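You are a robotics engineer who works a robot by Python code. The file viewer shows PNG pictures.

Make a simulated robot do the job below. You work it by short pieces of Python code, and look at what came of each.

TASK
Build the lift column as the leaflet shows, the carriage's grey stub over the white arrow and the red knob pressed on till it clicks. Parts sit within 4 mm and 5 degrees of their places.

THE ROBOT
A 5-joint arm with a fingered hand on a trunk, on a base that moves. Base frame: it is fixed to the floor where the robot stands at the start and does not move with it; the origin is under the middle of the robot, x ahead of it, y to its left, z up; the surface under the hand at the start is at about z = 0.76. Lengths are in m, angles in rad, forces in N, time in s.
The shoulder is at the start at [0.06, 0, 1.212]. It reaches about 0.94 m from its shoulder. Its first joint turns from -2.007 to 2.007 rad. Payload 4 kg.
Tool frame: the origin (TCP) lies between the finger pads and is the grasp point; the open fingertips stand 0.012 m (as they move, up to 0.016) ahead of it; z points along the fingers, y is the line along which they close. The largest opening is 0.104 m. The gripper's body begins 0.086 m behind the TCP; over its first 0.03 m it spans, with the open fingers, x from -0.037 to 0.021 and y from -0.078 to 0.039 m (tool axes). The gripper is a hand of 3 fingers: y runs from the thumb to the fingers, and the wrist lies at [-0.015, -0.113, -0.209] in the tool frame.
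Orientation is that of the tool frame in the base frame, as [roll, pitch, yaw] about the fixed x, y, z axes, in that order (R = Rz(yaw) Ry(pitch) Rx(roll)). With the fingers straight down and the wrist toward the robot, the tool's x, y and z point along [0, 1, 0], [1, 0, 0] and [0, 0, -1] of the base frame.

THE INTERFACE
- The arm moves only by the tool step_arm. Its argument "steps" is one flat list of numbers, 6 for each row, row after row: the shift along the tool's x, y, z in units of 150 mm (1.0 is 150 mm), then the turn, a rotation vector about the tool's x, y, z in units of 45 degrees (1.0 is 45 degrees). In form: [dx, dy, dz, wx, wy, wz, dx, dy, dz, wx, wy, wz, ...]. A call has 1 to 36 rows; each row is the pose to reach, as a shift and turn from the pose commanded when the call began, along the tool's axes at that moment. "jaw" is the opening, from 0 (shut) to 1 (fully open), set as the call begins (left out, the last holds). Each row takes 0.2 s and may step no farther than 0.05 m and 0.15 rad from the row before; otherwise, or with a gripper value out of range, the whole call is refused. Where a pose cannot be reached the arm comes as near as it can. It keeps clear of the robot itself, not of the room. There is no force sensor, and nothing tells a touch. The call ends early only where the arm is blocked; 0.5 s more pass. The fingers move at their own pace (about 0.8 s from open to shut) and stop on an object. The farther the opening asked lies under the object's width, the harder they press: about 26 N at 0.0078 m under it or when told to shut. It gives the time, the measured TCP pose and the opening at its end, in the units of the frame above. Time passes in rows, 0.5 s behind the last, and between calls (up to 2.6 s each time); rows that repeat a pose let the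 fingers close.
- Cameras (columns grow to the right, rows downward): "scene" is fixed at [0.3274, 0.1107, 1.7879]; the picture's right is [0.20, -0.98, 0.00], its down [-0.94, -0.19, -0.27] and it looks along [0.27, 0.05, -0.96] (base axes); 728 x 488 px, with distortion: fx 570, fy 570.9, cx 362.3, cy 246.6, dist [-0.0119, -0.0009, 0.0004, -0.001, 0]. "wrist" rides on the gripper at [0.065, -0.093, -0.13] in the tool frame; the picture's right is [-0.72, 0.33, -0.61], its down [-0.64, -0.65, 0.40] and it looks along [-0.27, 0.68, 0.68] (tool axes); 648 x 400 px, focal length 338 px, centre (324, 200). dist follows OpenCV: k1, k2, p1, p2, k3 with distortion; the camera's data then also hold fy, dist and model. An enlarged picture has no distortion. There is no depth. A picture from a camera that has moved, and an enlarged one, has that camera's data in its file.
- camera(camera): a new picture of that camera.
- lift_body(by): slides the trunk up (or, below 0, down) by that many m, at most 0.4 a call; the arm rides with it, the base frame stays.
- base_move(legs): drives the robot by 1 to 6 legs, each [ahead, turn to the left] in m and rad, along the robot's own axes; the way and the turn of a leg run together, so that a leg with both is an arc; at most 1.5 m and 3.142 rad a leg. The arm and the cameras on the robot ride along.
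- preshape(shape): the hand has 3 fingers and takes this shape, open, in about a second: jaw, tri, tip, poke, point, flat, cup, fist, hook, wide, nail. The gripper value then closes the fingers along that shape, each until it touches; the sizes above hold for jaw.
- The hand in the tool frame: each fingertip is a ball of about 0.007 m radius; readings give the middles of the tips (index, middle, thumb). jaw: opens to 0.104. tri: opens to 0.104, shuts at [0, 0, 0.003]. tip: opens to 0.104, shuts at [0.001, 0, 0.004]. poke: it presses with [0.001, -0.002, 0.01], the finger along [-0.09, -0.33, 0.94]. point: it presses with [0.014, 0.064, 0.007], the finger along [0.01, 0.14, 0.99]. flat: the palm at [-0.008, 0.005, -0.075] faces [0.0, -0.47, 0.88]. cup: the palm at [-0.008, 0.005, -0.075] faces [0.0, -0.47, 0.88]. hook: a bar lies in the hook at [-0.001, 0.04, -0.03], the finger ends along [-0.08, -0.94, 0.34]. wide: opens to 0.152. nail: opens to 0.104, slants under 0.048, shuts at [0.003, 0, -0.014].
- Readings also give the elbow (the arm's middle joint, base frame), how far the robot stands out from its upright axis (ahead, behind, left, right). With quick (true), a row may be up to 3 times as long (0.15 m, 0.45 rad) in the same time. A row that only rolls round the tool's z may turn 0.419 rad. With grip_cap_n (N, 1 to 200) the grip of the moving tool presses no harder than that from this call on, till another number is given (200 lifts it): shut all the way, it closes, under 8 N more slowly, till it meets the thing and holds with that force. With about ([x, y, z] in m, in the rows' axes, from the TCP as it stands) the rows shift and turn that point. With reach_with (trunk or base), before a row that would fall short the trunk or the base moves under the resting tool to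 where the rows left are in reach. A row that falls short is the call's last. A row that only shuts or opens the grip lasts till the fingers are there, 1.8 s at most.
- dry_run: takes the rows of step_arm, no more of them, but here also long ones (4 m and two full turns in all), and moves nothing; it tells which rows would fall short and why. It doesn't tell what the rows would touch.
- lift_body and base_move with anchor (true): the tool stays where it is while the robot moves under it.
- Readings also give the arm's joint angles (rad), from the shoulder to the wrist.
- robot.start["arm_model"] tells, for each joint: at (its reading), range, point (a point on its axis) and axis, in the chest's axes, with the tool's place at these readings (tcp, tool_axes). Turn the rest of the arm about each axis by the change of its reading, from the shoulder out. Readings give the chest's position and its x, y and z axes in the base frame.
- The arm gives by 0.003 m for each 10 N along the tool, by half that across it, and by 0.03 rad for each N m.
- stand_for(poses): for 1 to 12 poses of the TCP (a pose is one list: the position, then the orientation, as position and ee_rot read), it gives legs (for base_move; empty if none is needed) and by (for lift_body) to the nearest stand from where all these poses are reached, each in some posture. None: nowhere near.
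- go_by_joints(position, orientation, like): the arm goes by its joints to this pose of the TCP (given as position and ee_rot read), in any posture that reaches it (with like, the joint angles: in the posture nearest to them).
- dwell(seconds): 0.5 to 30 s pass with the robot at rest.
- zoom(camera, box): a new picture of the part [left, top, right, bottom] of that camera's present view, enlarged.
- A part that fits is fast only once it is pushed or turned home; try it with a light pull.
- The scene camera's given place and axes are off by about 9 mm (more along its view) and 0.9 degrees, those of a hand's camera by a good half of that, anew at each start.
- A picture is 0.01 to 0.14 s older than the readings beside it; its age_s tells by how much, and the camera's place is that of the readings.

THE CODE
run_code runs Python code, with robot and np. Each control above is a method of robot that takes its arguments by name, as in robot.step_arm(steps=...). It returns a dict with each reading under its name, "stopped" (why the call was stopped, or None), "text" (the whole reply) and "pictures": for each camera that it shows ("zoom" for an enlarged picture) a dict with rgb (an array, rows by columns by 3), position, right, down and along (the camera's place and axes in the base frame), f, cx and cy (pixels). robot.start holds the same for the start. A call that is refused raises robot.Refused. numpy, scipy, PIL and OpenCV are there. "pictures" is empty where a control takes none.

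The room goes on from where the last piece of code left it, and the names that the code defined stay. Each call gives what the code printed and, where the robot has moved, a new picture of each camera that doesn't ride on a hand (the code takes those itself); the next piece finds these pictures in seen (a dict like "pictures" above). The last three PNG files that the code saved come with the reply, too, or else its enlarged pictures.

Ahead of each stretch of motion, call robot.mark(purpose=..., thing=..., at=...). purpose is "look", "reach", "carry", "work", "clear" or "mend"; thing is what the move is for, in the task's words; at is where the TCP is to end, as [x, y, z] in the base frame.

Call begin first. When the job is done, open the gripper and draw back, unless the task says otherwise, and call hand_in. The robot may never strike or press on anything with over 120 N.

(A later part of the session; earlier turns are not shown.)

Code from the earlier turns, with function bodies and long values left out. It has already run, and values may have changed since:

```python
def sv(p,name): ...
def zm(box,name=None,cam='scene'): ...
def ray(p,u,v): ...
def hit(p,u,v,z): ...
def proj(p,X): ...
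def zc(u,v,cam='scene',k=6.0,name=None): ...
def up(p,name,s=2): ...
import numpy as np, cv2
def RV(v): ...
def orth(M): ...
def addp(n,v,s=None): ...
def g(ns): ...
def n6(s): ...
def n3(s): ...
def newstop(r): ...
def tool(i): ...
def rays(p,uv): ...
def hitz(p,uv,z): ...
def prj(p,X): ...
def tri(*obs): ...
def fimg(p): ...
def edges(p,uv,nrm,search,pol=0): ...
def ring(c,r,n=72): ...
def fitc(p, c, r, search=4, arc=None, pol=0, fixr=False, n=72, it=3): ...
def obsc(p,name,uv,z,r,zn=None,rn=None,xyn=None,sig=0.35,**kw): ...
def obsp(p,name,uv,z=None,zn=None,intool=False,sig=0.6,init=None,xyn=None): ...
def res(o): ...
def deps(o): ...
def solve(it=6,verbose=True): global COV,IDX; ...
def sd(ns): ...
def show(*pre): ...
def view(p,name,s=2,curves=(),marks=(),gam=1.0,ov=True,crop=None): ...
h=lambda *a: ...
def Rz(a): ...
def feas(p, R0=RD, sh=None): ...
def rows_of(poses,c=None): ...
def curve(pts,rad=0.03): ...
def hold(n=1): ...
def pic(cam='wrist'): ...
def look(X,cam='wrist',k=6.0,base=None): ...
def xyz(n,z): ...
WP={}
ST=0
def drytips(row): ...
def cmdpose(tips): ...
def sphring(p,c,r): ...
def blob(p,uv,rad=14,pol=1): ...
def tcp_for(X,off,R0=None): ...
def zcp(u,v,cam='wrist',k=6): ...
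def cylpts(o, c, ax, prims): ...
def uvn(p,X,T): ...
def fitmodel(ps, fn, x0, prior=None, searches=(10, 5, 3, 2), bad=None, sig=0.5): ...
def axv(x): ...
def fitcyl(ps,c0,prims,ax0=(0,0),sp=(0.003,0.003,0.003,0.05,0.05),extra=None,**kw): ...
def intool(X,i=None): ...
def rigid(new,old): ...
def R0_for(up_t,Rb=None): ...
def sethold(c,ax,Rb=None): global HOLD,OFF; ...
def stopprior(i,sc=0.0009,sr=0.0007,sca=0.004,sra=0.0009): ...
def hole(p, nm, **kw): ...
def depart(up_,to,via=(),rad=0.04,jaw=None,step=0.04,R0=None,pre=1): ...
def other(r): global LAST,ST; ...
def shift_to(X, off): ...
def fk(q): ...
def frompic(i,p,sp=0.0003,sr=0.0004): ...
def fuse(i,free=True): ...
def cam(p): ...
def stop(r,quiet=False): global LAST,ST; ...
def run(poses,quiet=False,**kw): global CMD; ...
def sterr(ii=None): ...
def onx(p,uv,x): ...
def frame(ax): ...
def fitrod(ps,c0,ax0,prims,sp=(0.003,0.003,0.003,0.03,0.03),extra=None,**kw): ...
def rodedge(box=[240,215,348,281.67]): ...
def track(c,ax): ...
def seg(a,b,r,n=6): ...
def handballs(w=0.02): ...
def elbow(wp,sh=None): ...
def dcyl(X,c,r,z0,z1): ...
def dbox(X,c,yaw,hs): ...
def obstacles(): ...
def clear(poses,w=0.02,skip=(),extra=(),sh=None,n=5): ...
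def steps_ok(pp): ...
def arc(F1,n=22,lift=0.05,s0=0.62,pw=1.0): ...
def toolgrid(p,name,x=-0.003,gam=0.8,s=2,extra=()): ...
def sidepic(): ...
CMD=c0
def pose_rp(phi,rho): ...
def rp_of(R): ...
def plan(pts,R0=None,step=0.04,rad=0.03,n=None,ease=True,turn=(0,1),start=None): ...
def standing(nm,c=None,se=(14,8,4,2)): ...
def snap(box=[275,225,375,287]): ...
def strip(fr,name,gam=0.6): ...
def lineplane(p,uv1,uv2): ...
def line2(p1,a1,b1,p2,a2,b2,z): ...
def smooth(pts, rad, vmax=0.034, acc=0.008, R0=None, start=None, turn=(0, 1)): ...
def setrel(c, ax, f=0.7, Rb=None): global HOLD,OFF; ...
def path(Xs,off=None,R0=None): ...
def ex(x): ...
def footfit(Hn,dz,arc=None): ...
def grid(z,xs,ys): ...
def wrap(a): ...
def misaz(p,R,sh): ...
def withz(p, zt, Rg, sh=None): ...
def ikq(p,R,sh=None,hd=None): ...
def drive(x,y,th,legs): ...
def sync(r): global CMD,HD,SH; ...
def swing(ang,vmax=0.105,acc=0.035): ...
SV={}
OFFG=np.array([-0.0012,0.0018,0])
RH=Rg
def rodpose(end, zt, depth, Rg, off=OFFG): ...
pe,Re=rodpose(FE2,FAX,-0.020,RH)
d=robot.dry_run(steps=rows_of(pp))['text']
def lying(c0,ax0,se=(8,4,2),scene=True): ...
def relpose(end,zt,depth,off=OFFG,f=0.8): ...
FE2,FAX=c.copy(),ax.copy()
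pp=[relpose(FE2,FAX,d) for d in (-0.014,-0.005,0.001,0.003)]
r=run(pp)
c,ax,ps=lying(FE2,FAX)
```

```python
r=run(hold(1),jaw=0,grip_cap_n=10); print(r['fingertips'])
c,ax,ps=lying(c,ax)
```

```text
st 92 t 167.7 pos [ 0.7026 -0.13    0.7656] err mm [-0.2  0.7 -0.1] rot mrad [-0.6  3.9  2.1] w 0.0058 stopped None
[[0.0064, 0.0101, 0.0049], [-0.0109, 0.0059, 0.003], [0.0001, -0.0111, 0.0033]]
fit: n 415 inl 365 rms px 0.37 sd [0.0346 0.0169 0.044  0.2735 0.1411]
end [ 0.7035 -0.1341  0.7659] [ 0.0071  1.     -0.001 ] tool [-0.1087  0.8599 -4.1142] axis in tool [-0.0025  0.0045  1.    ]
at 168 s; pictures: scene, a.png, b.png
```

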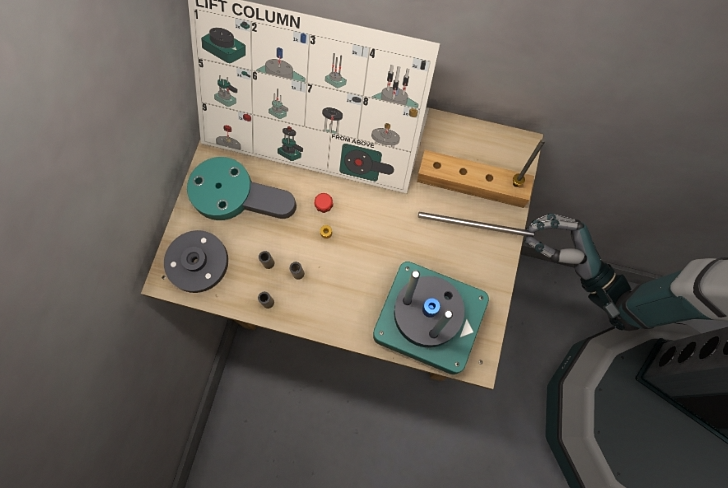

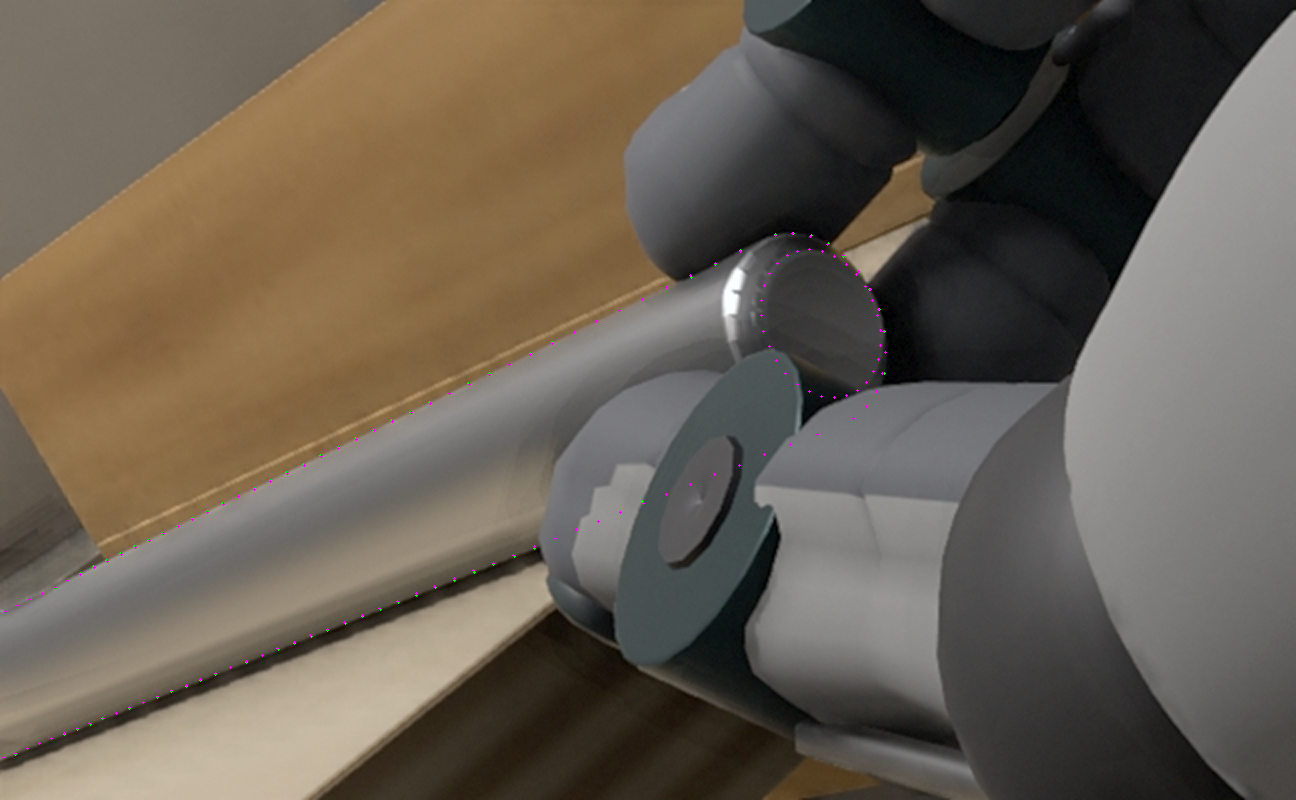

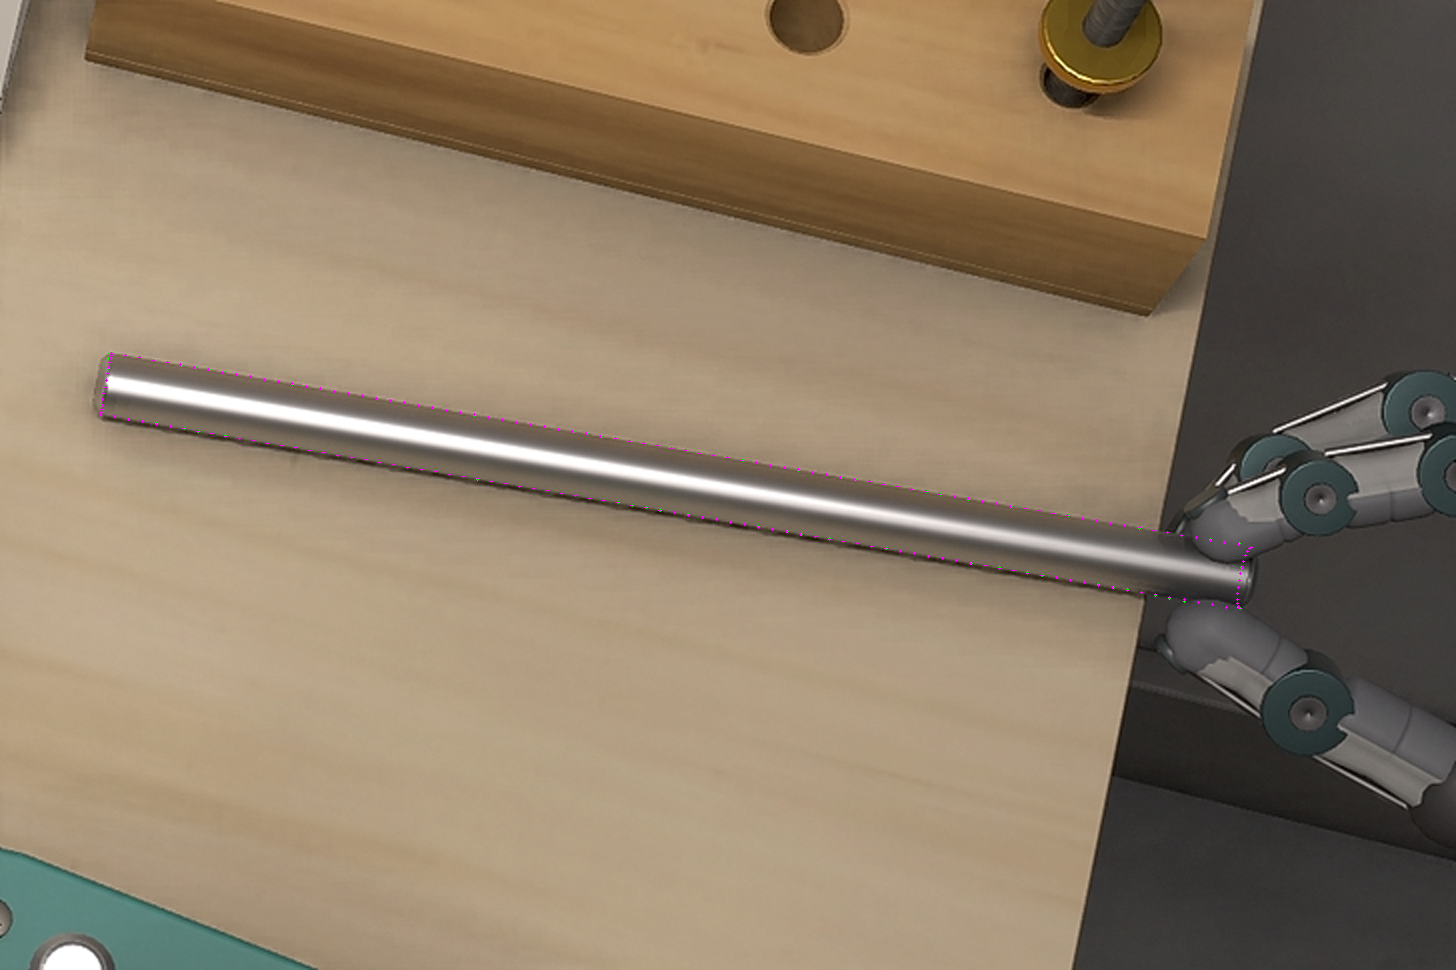

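```python
p0=CMD[0].copy(); pp=[]; R=CMD[1]
for d in (0.003,0.009,0.015,0.017):
    p=p0-FAX*d+[0,0,0.0003*d/0.017]; R=withz(p,FAX,R); pp.append((p,R))
robot.mark(purpose='mend',thing='the fallen rod 1: draw it farther over the edge for a full grip',at=[float(x) for x in pp[-1][0]])
r=run(pp); print(r['fingertips'])
c,ax,ps=lying(c-FAX*0.017,ax)
```

```text
st 93 t 168.9 pos [ 0.7031 -0.1475  0.7661] err mm [0.3 0.1 0.1] rot mrad [ 0.5 -2.7 -0.3] w 0.0039 stopped None
[[0.0056, 0.0088, 0.0035], [-0.0109, 0.0059, 0.003], [0.0001, -0.0111, 0.0033]]
fit: n 416 inl 381 rms px 0.42 sd [0.0387 0.0191 0.0503 0.2912 0.1668]
end [ 0.7047 -0.1511  0.7658] [-0.0018  1.      0.0003] tool [-0.8337  1.3912 -3.6089] axis in tool [ 0.0017 -0.006   1.    ]
at 169 s; pictures: scene, a.png, b.png
```

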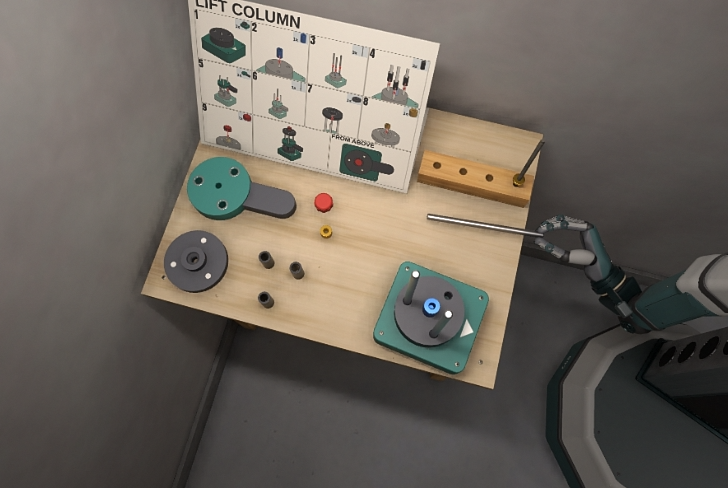

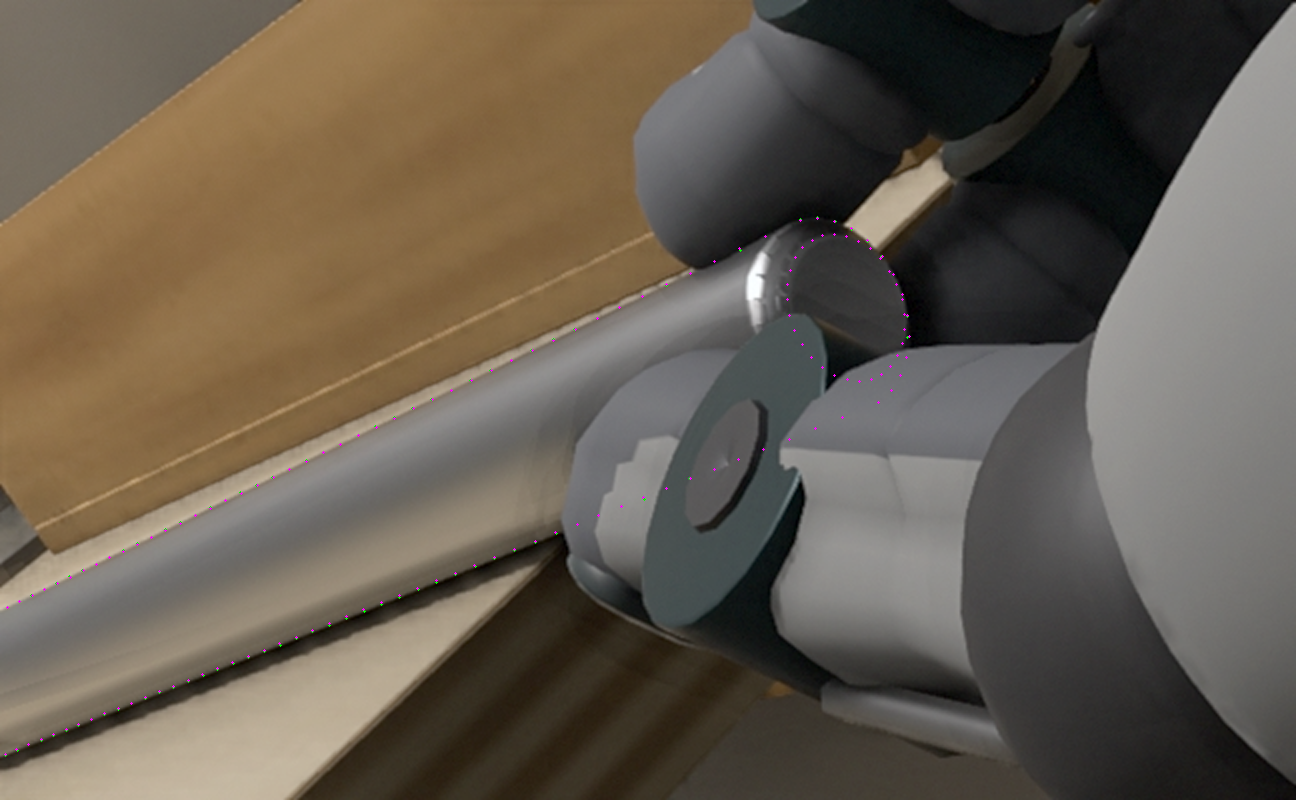

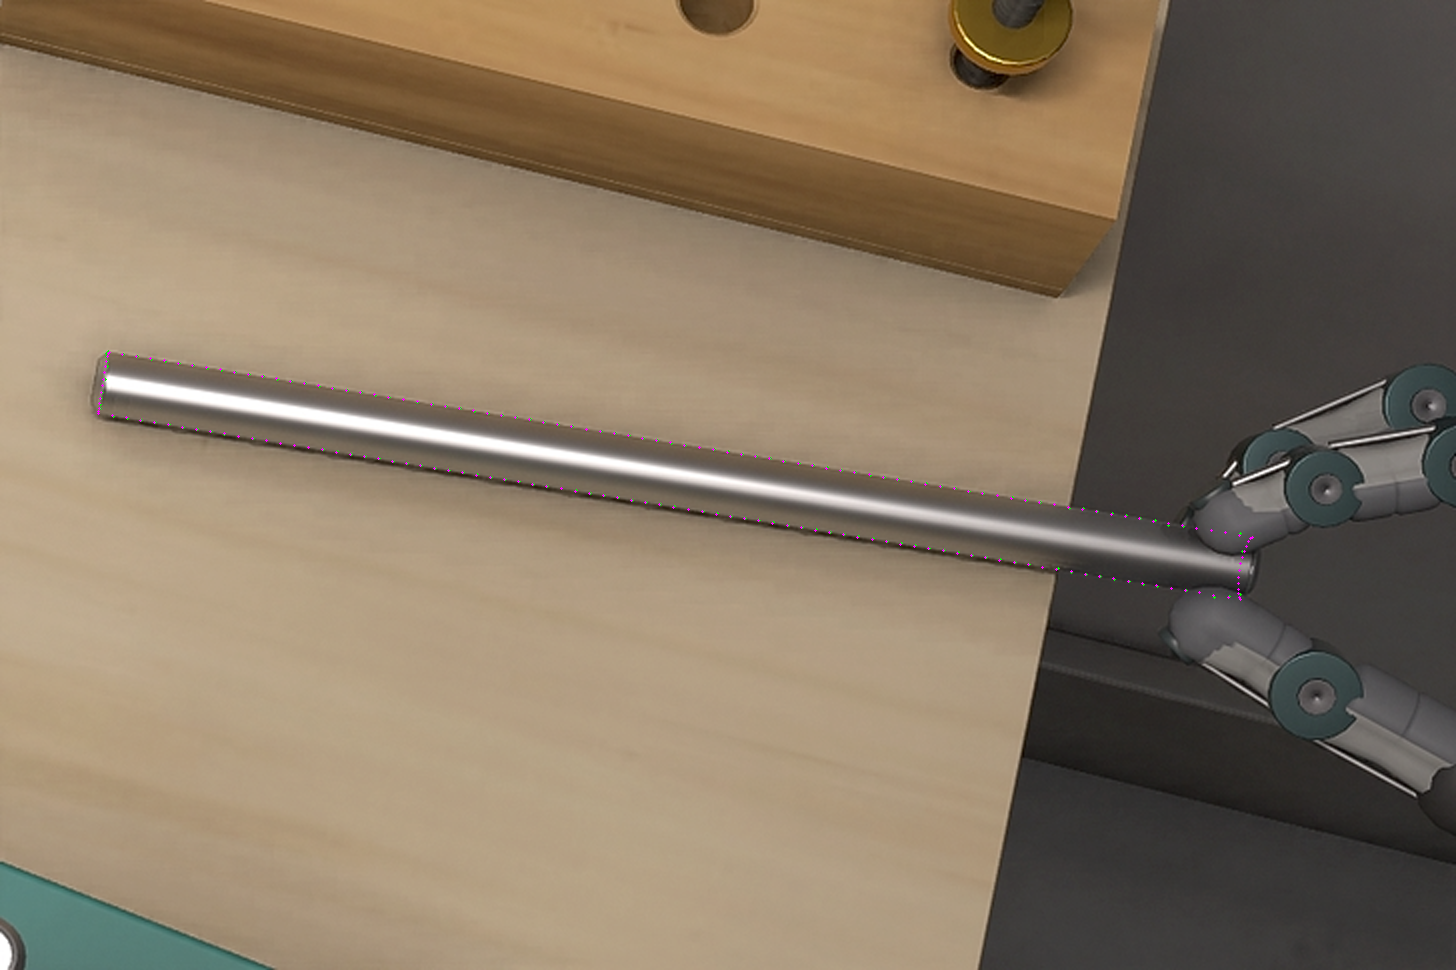

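```python
FE2,FAX=c.copy(),ax.copy(); OFFG=np.array([-0.0018,0.0018,0])
pp=hold(3)+[relpose(FE2,FAX,d,OFFG,0.5) for d in (0.008,0.014,0.017)]
robot.mark(purpose='mend',thing='the fallen rod 1: full grip on its end',at=[float(x) for x in pp[-1][0]])
r=run(pp,jaw=0.18); print(r['fingertips'])
c,ax,ps=lying(c,ax)
```

```text
st 94 t 171.1 pos [ 0.7024 -0.1343  0.7673] err mm [ 0.3 -0.1  0.6] rot mrad [1.  3.6 0.8] w 0.0197 stopped None
[[0.0065, 0.0161, 0.0041], [-0.0114, 0.0163, 0.0038], [0.0, -0.0174, 0.0032]]
fit: n 398 inl 342 rms px 0.37 sd [0.0349 0.018  0.0426 0.2767 0.155 ]
end [ 0.7045 -0.151   0.7657] [-0.0013  1.     -0.0001] tool [ -2.2383   1.3017 -16.7604] axis in tool [-0.0019  0.0007  1.    ]
at 171 s; pictures: scene, a.png, b.png
```

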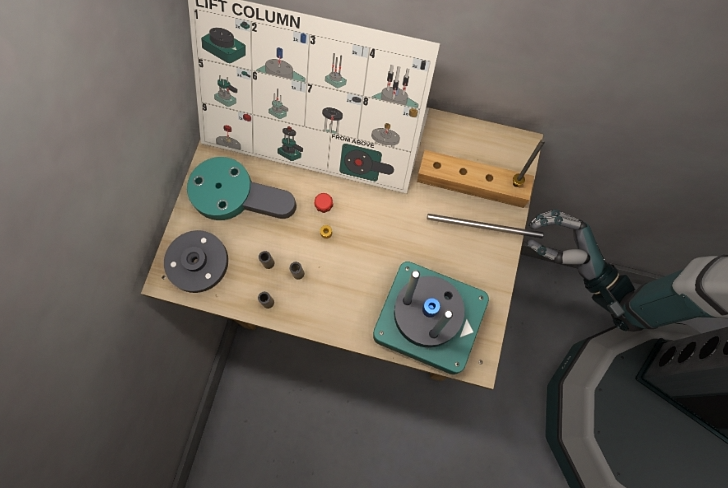

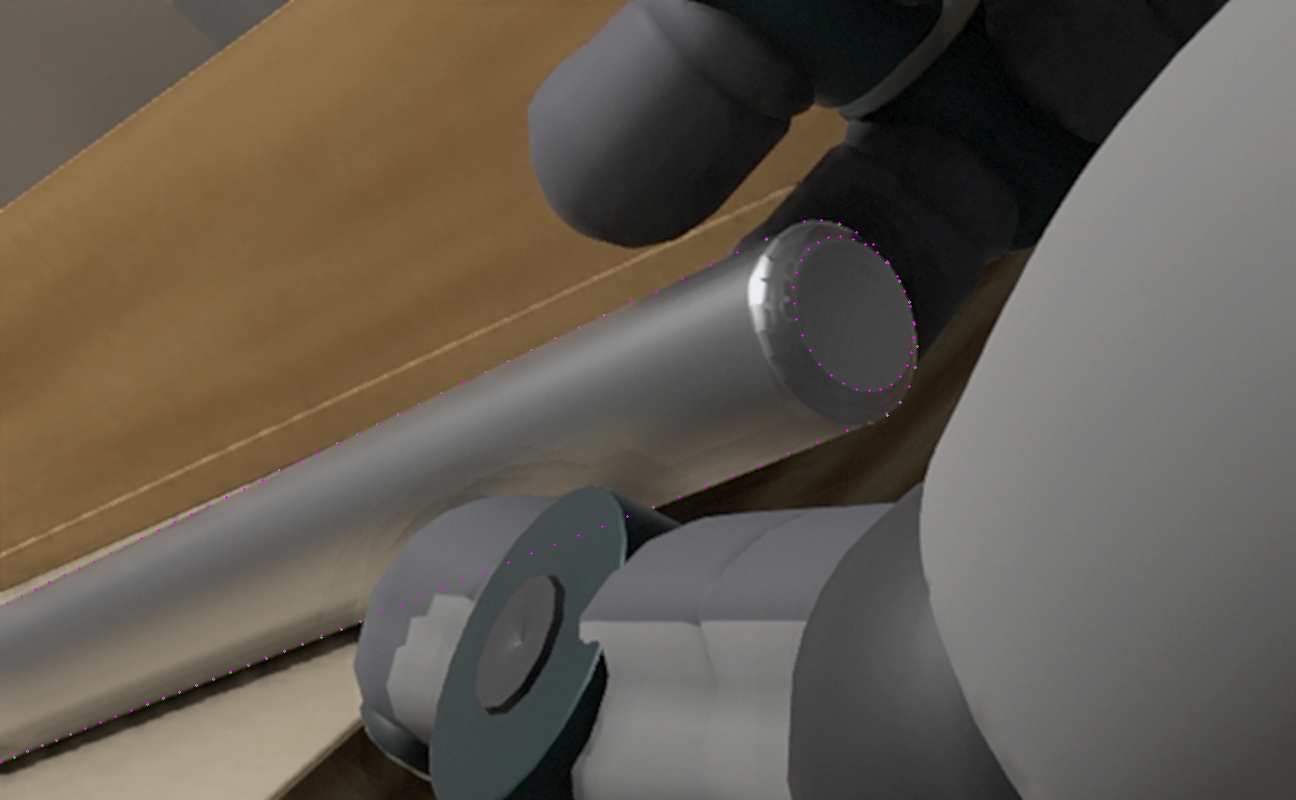

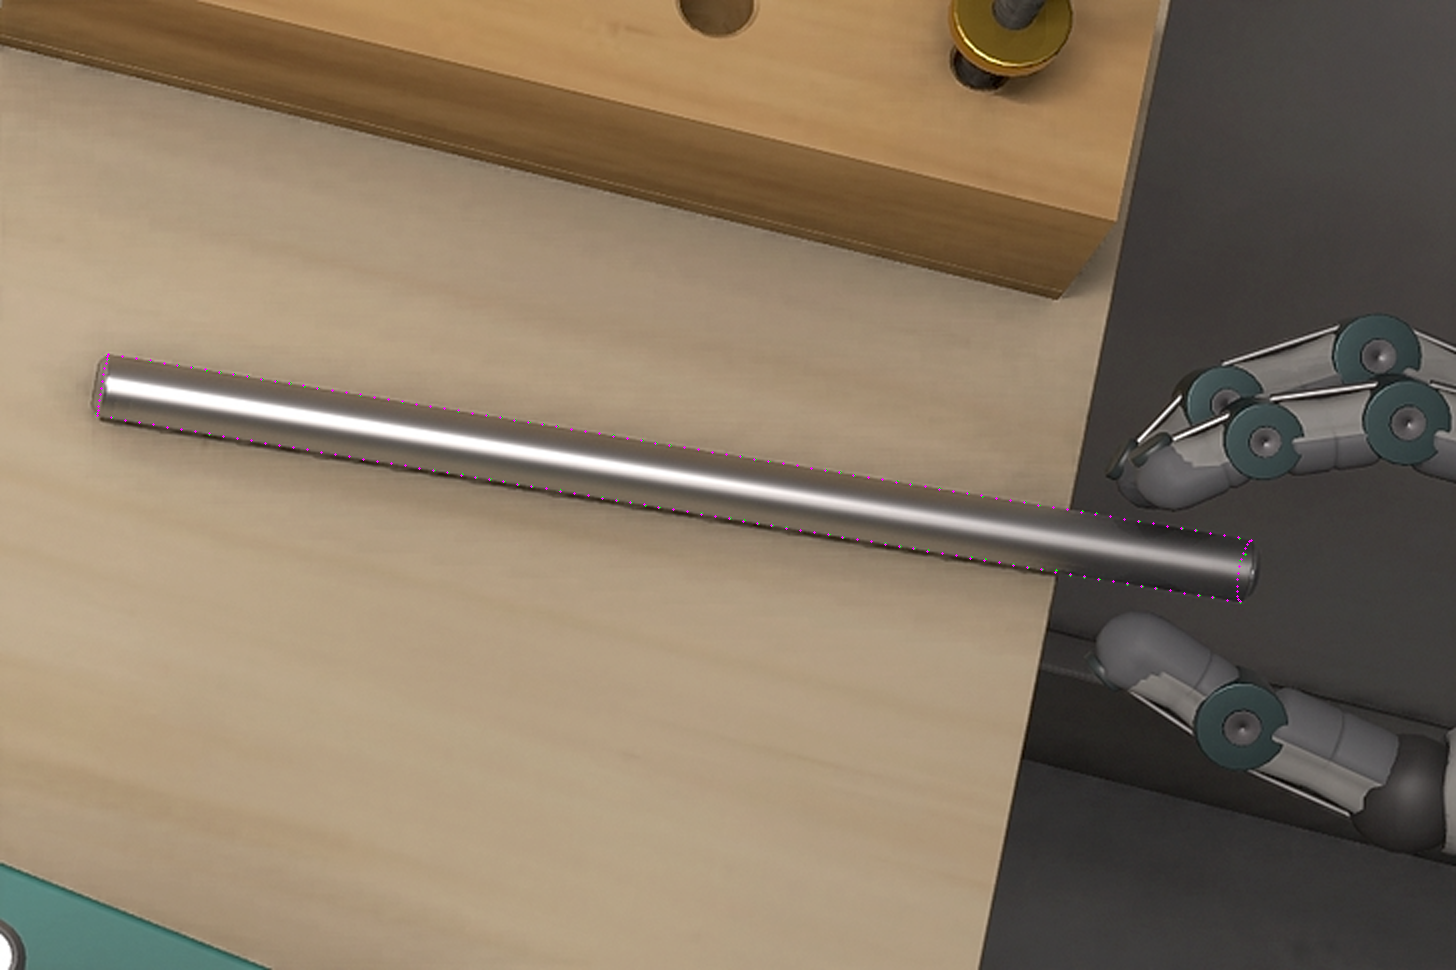

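```python
p=CMD[0]+CMD[1]@np.array([-0.0007,-0.0002,0]); R=feas(p,CMD[1])
r=run([(p,R),(p,R)],jaw=0,grip_cap_n=10); print(r['fingertips'])
c,ax,ps=lying(c,ax)
```

```text
st 95 t 172.6 pos [ 0.7026 -0.134   0.7666] err mm [0.4 0.2 0.6] rot mrad [1.5 3.6 1. ] w 0.0009 stopped None
[[0.0059, 0.0078, 0.0054], [-0.0111, 0.0056, 0.0034], [-0.0005, -0.0091, 0.0029]]
fit: n 398 inl 335 rms px 0.38 sd [0.0358 0.0187 0.0417 0.2773 0.1585]
end [ 0.7044 -0.1512  0.7656] [-0.0011  1.     -0.0001] tool [ -1.5232   1.2945 -17.1464] axis in tool [-0.0023  0.0009  1.    ]
at 173 s; pictures: scene, a.png, b.png
```

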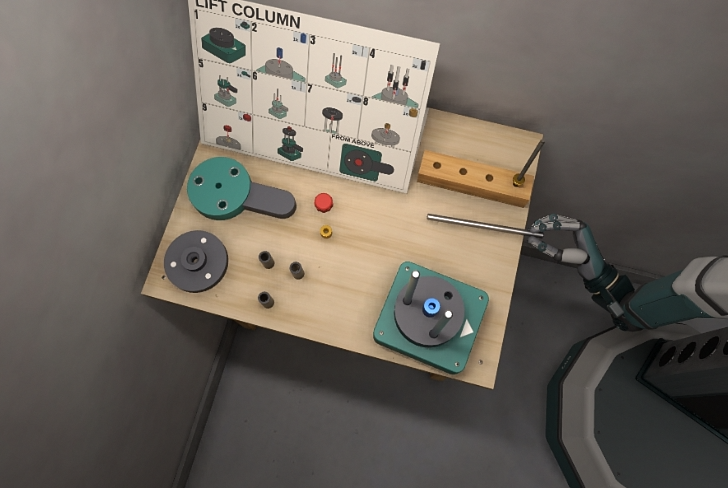

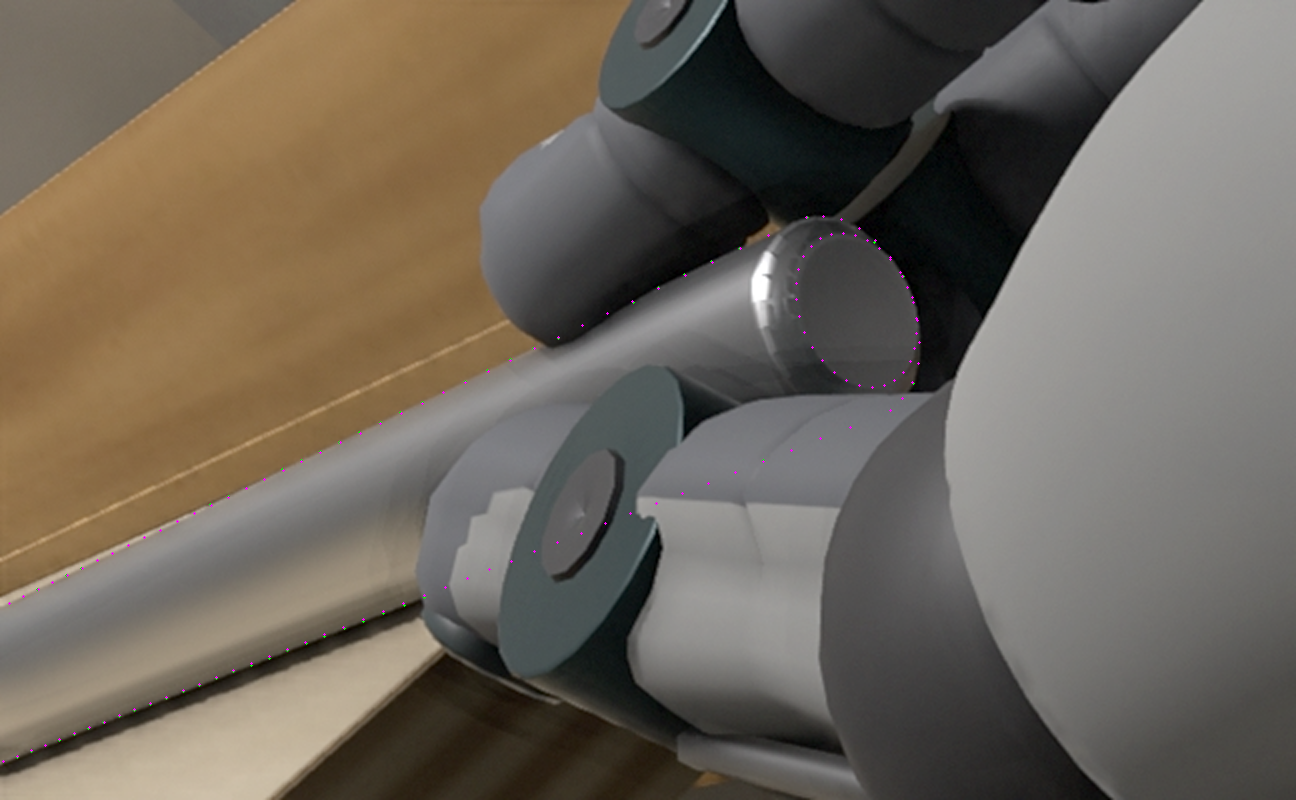

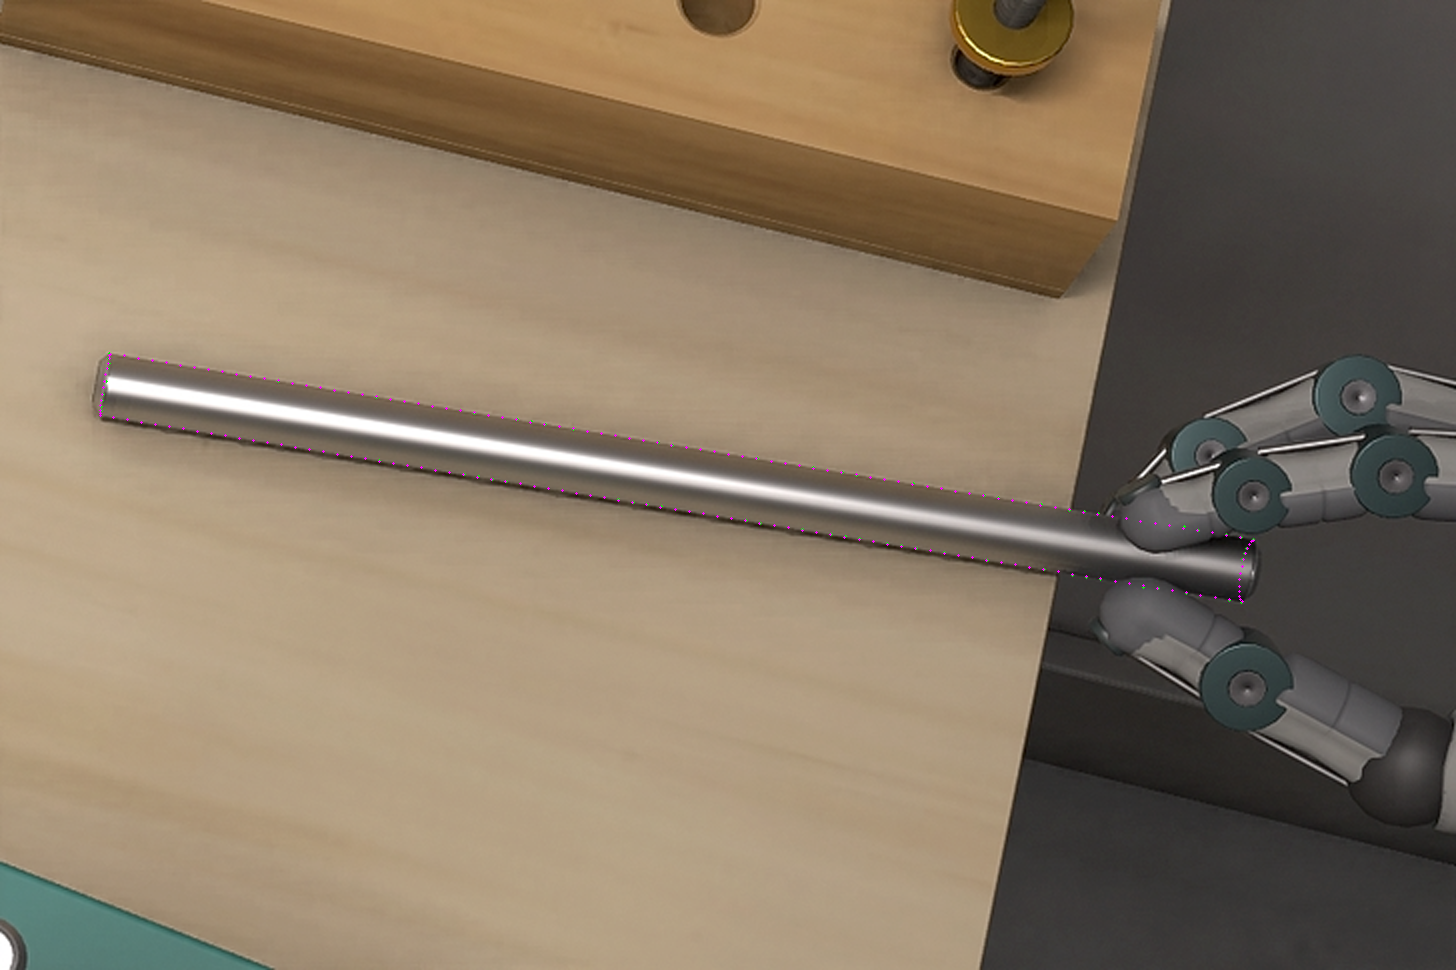

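```python
FE2,FAX=c.copy(),ax.copy(); FE1=FE2+FAX*0.22
OFFF=CMD[1].T@(FE1-CMD[0]); AXT=CMD[1].T@FAX; print(OFFF,AXT)
def arcpose(al,Rg,lift=0):
    zt=np.array([FAX[0]*np.cos(al),np.cos(al),-np.sin(al)]); hh=max(0.006*np.cos(al)-0.0015*np.sin(al),0.0045*np.cos(al))
    E=FE1+[0,-0.02*al/(np.pi/2),hh-0.006+0.001*np.sin(al)+lift]; R=Rg
    for k in range(4): p=E-R@OFFF; R=withz(p,zt,R)
    p=E-R@OFFF; return p,withz(p,zt,R)
pp=[];R=CMD[1]
for a in (1,3.5,7.5,12.5,17.5,22,25): p,R=arcpose(np.radians(a),R); pp.append((p,R))
print(steps_ok(pp)); clear(pp,0.005)
assert robot.dry_run(steps=rows_of(pp))['text'].startswith('every row')
robot.mark(purpose='mend',thing='the fallen rod 1: stand it up',at=[float(x) for x in FE1+[0,-0.02,0.2]])
r=run(pp); print(r['fingertips'])
o,R=tool(ST); c,ax,ps=lying(o+R@np.array([-0.0015,0.0013,-0.0171]),R[:,2])
```

```text
[-0.0013  0.002   0.203 ] [-0.0006  0.0005  1.    ]
(np.float64(0.01742215534350094), np.float64(0.08926697150361977))
clear [(('fing', 'table'), 4, 0), (('thumb', 'table'), 7, 0), (('fing', 'rack'), 36, 3), (('thumb', 'rack'), 56, 3), (('fing', 'screw'), 65, 6)]
st 96 t 174.3 pos [ 0.7024 -0.1203  0.8516] err mm [0.3 0.2 0.6] rot mrad [ 1.1 -0.6  0.5] w 0.0019 stopped None
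[[0.0058, 0.0081, 0.0046], [-0.011, 0.0065, 0.0042], [-0.0005, -0.0091, 0.0029]]
fit: n 390 inl 345 rms px 0.34 sd [0.0369 0.0177 0.0426 0.2886 0.1546]
end [ 0.7053 -0.1364  0.8578] [-0.011   0.9054 -0.4244] tool [ -2.1499   2.2572 -17.1599] axis in tool [ 0.0008 -0.0103  0.9999]
at 174 s; pictures: scene, a.png, b.png
```

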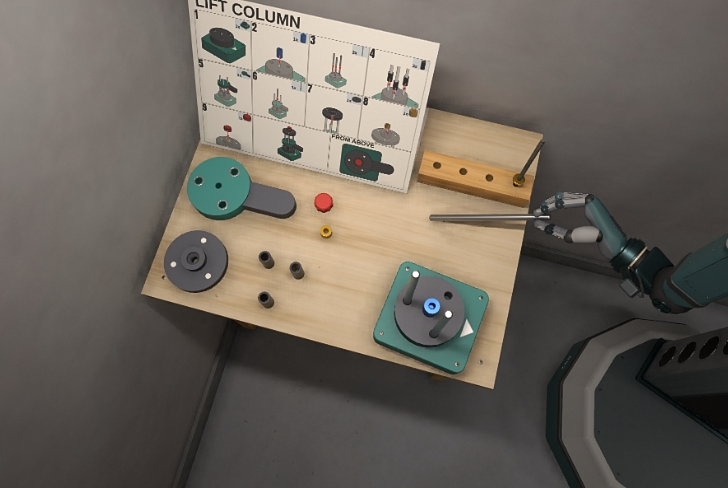

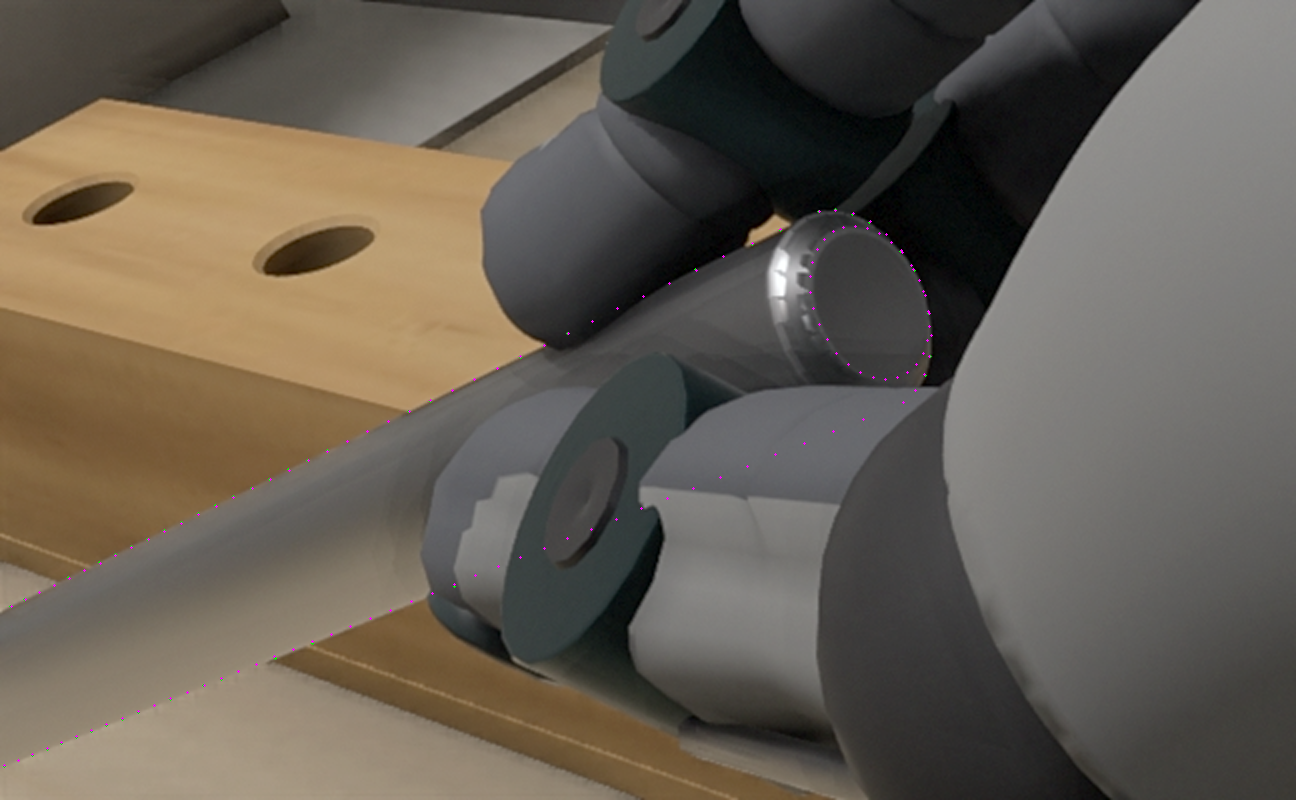

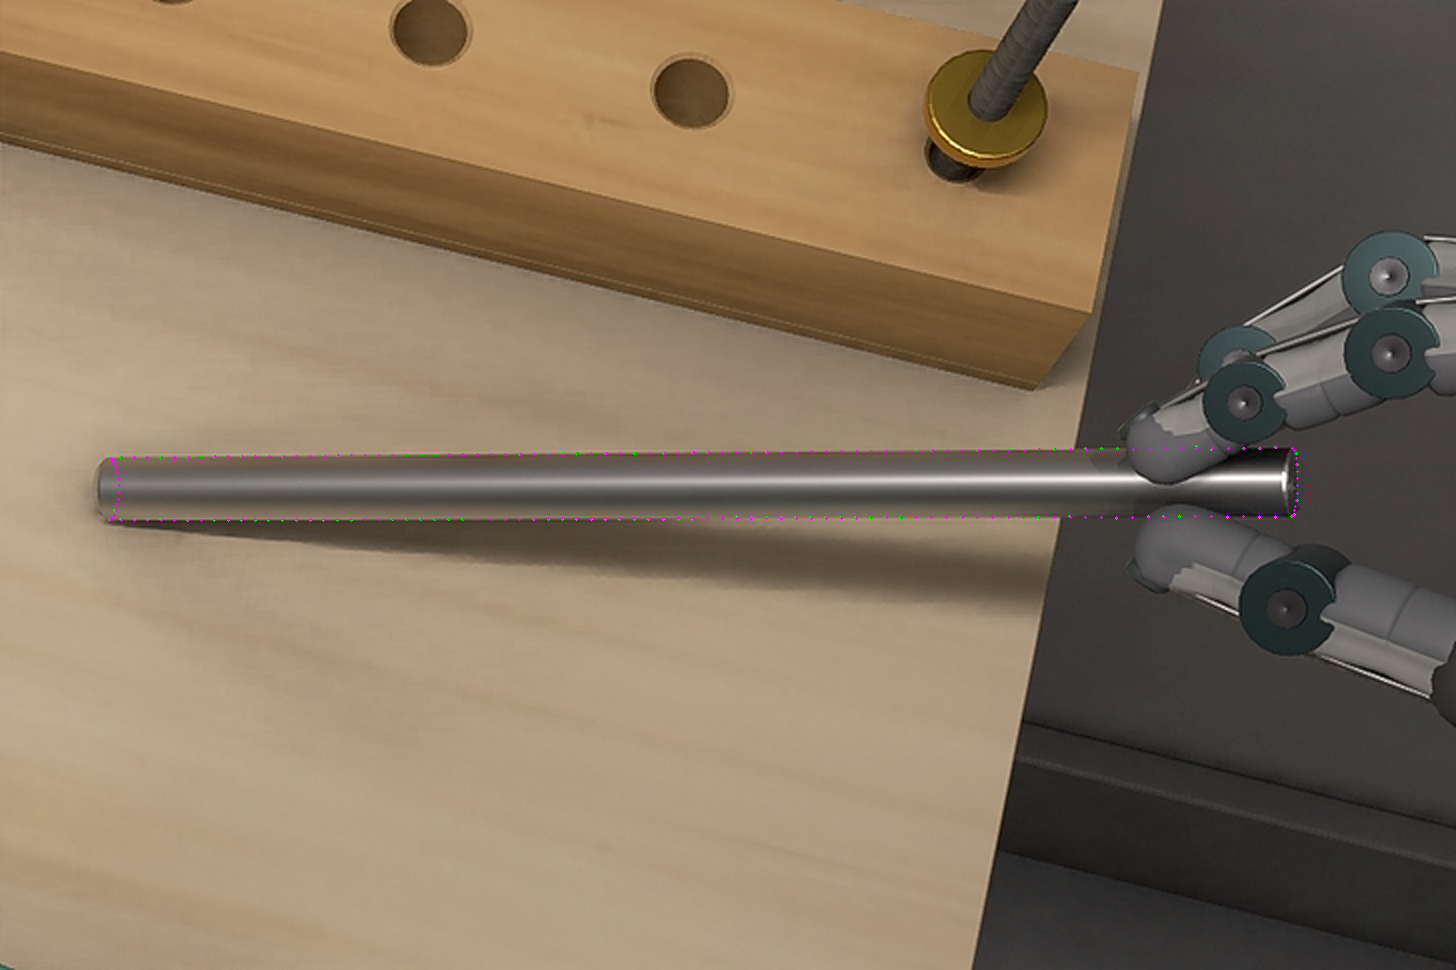

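```python
pp=[];R=CMD[1]
for a,l in ((27,0),(31,0),(36,0),(41.5,0),(47,0),(52.5,0),(58,0),(63.5,0),(69,0),(74,0),(79,0),(83,0),(86.5,0.0005),(89,0.002),(90,0.004)):
    p,R=arcpose(np.radians(a),R,l); pp.append((p,R))
print(steps_ok(pp)); clear(pp,0.005)
assert robot.dry_run(steps=rows_of(pp))['text'].startswith('every row')
r=run(pp); print(r['fingertips'])
o,R=tool(ST); c,ax,ps=lying(o+R@np.array([-0.0022,0.0022,-0.0171]),R[:,2],se=(14,8,4,2))
print('foot',c+ax*0.22)
```

```text
(np.float64(0.01828230180025974), np.float64(0.1169702591634535))
clear [(('fing', 'screw'), 39, 6), (('palm', 'screw'), 49, 6), (('fing', 'rack'), 53, 0), (('thumb', 'rack'), 71, 0), (('thumb', 'screw'), 76, 4)]
st 97 t 177.9 pos [0.7016 0.0487 0.9672] err mm [-0.6  1.  -0.5] rot mrad [ 3.4  1.2 -0.6] w 0.0005 stopped None
[[0.0079, 0.0071, 0.0046], [-0.011, 0.0065, 0.0042], [0.0015, -0.0103, 0.0026]]
fit: n 351 inl 289 rms px 0.46 sd [0.049  0.0263 0.0656 0.4336 0.2239]
end [0.7037 0.0487 0.9843] [-0.0319  0.0062 -0.9995] tool [ -1.886    0.9959 -17.1314] axis in tool [ 0.0289 -0.0106  0.9995]
foot [0.6967 0.0501 0.7644]
at 178 s; pictures: scene, a.png, b.png
```

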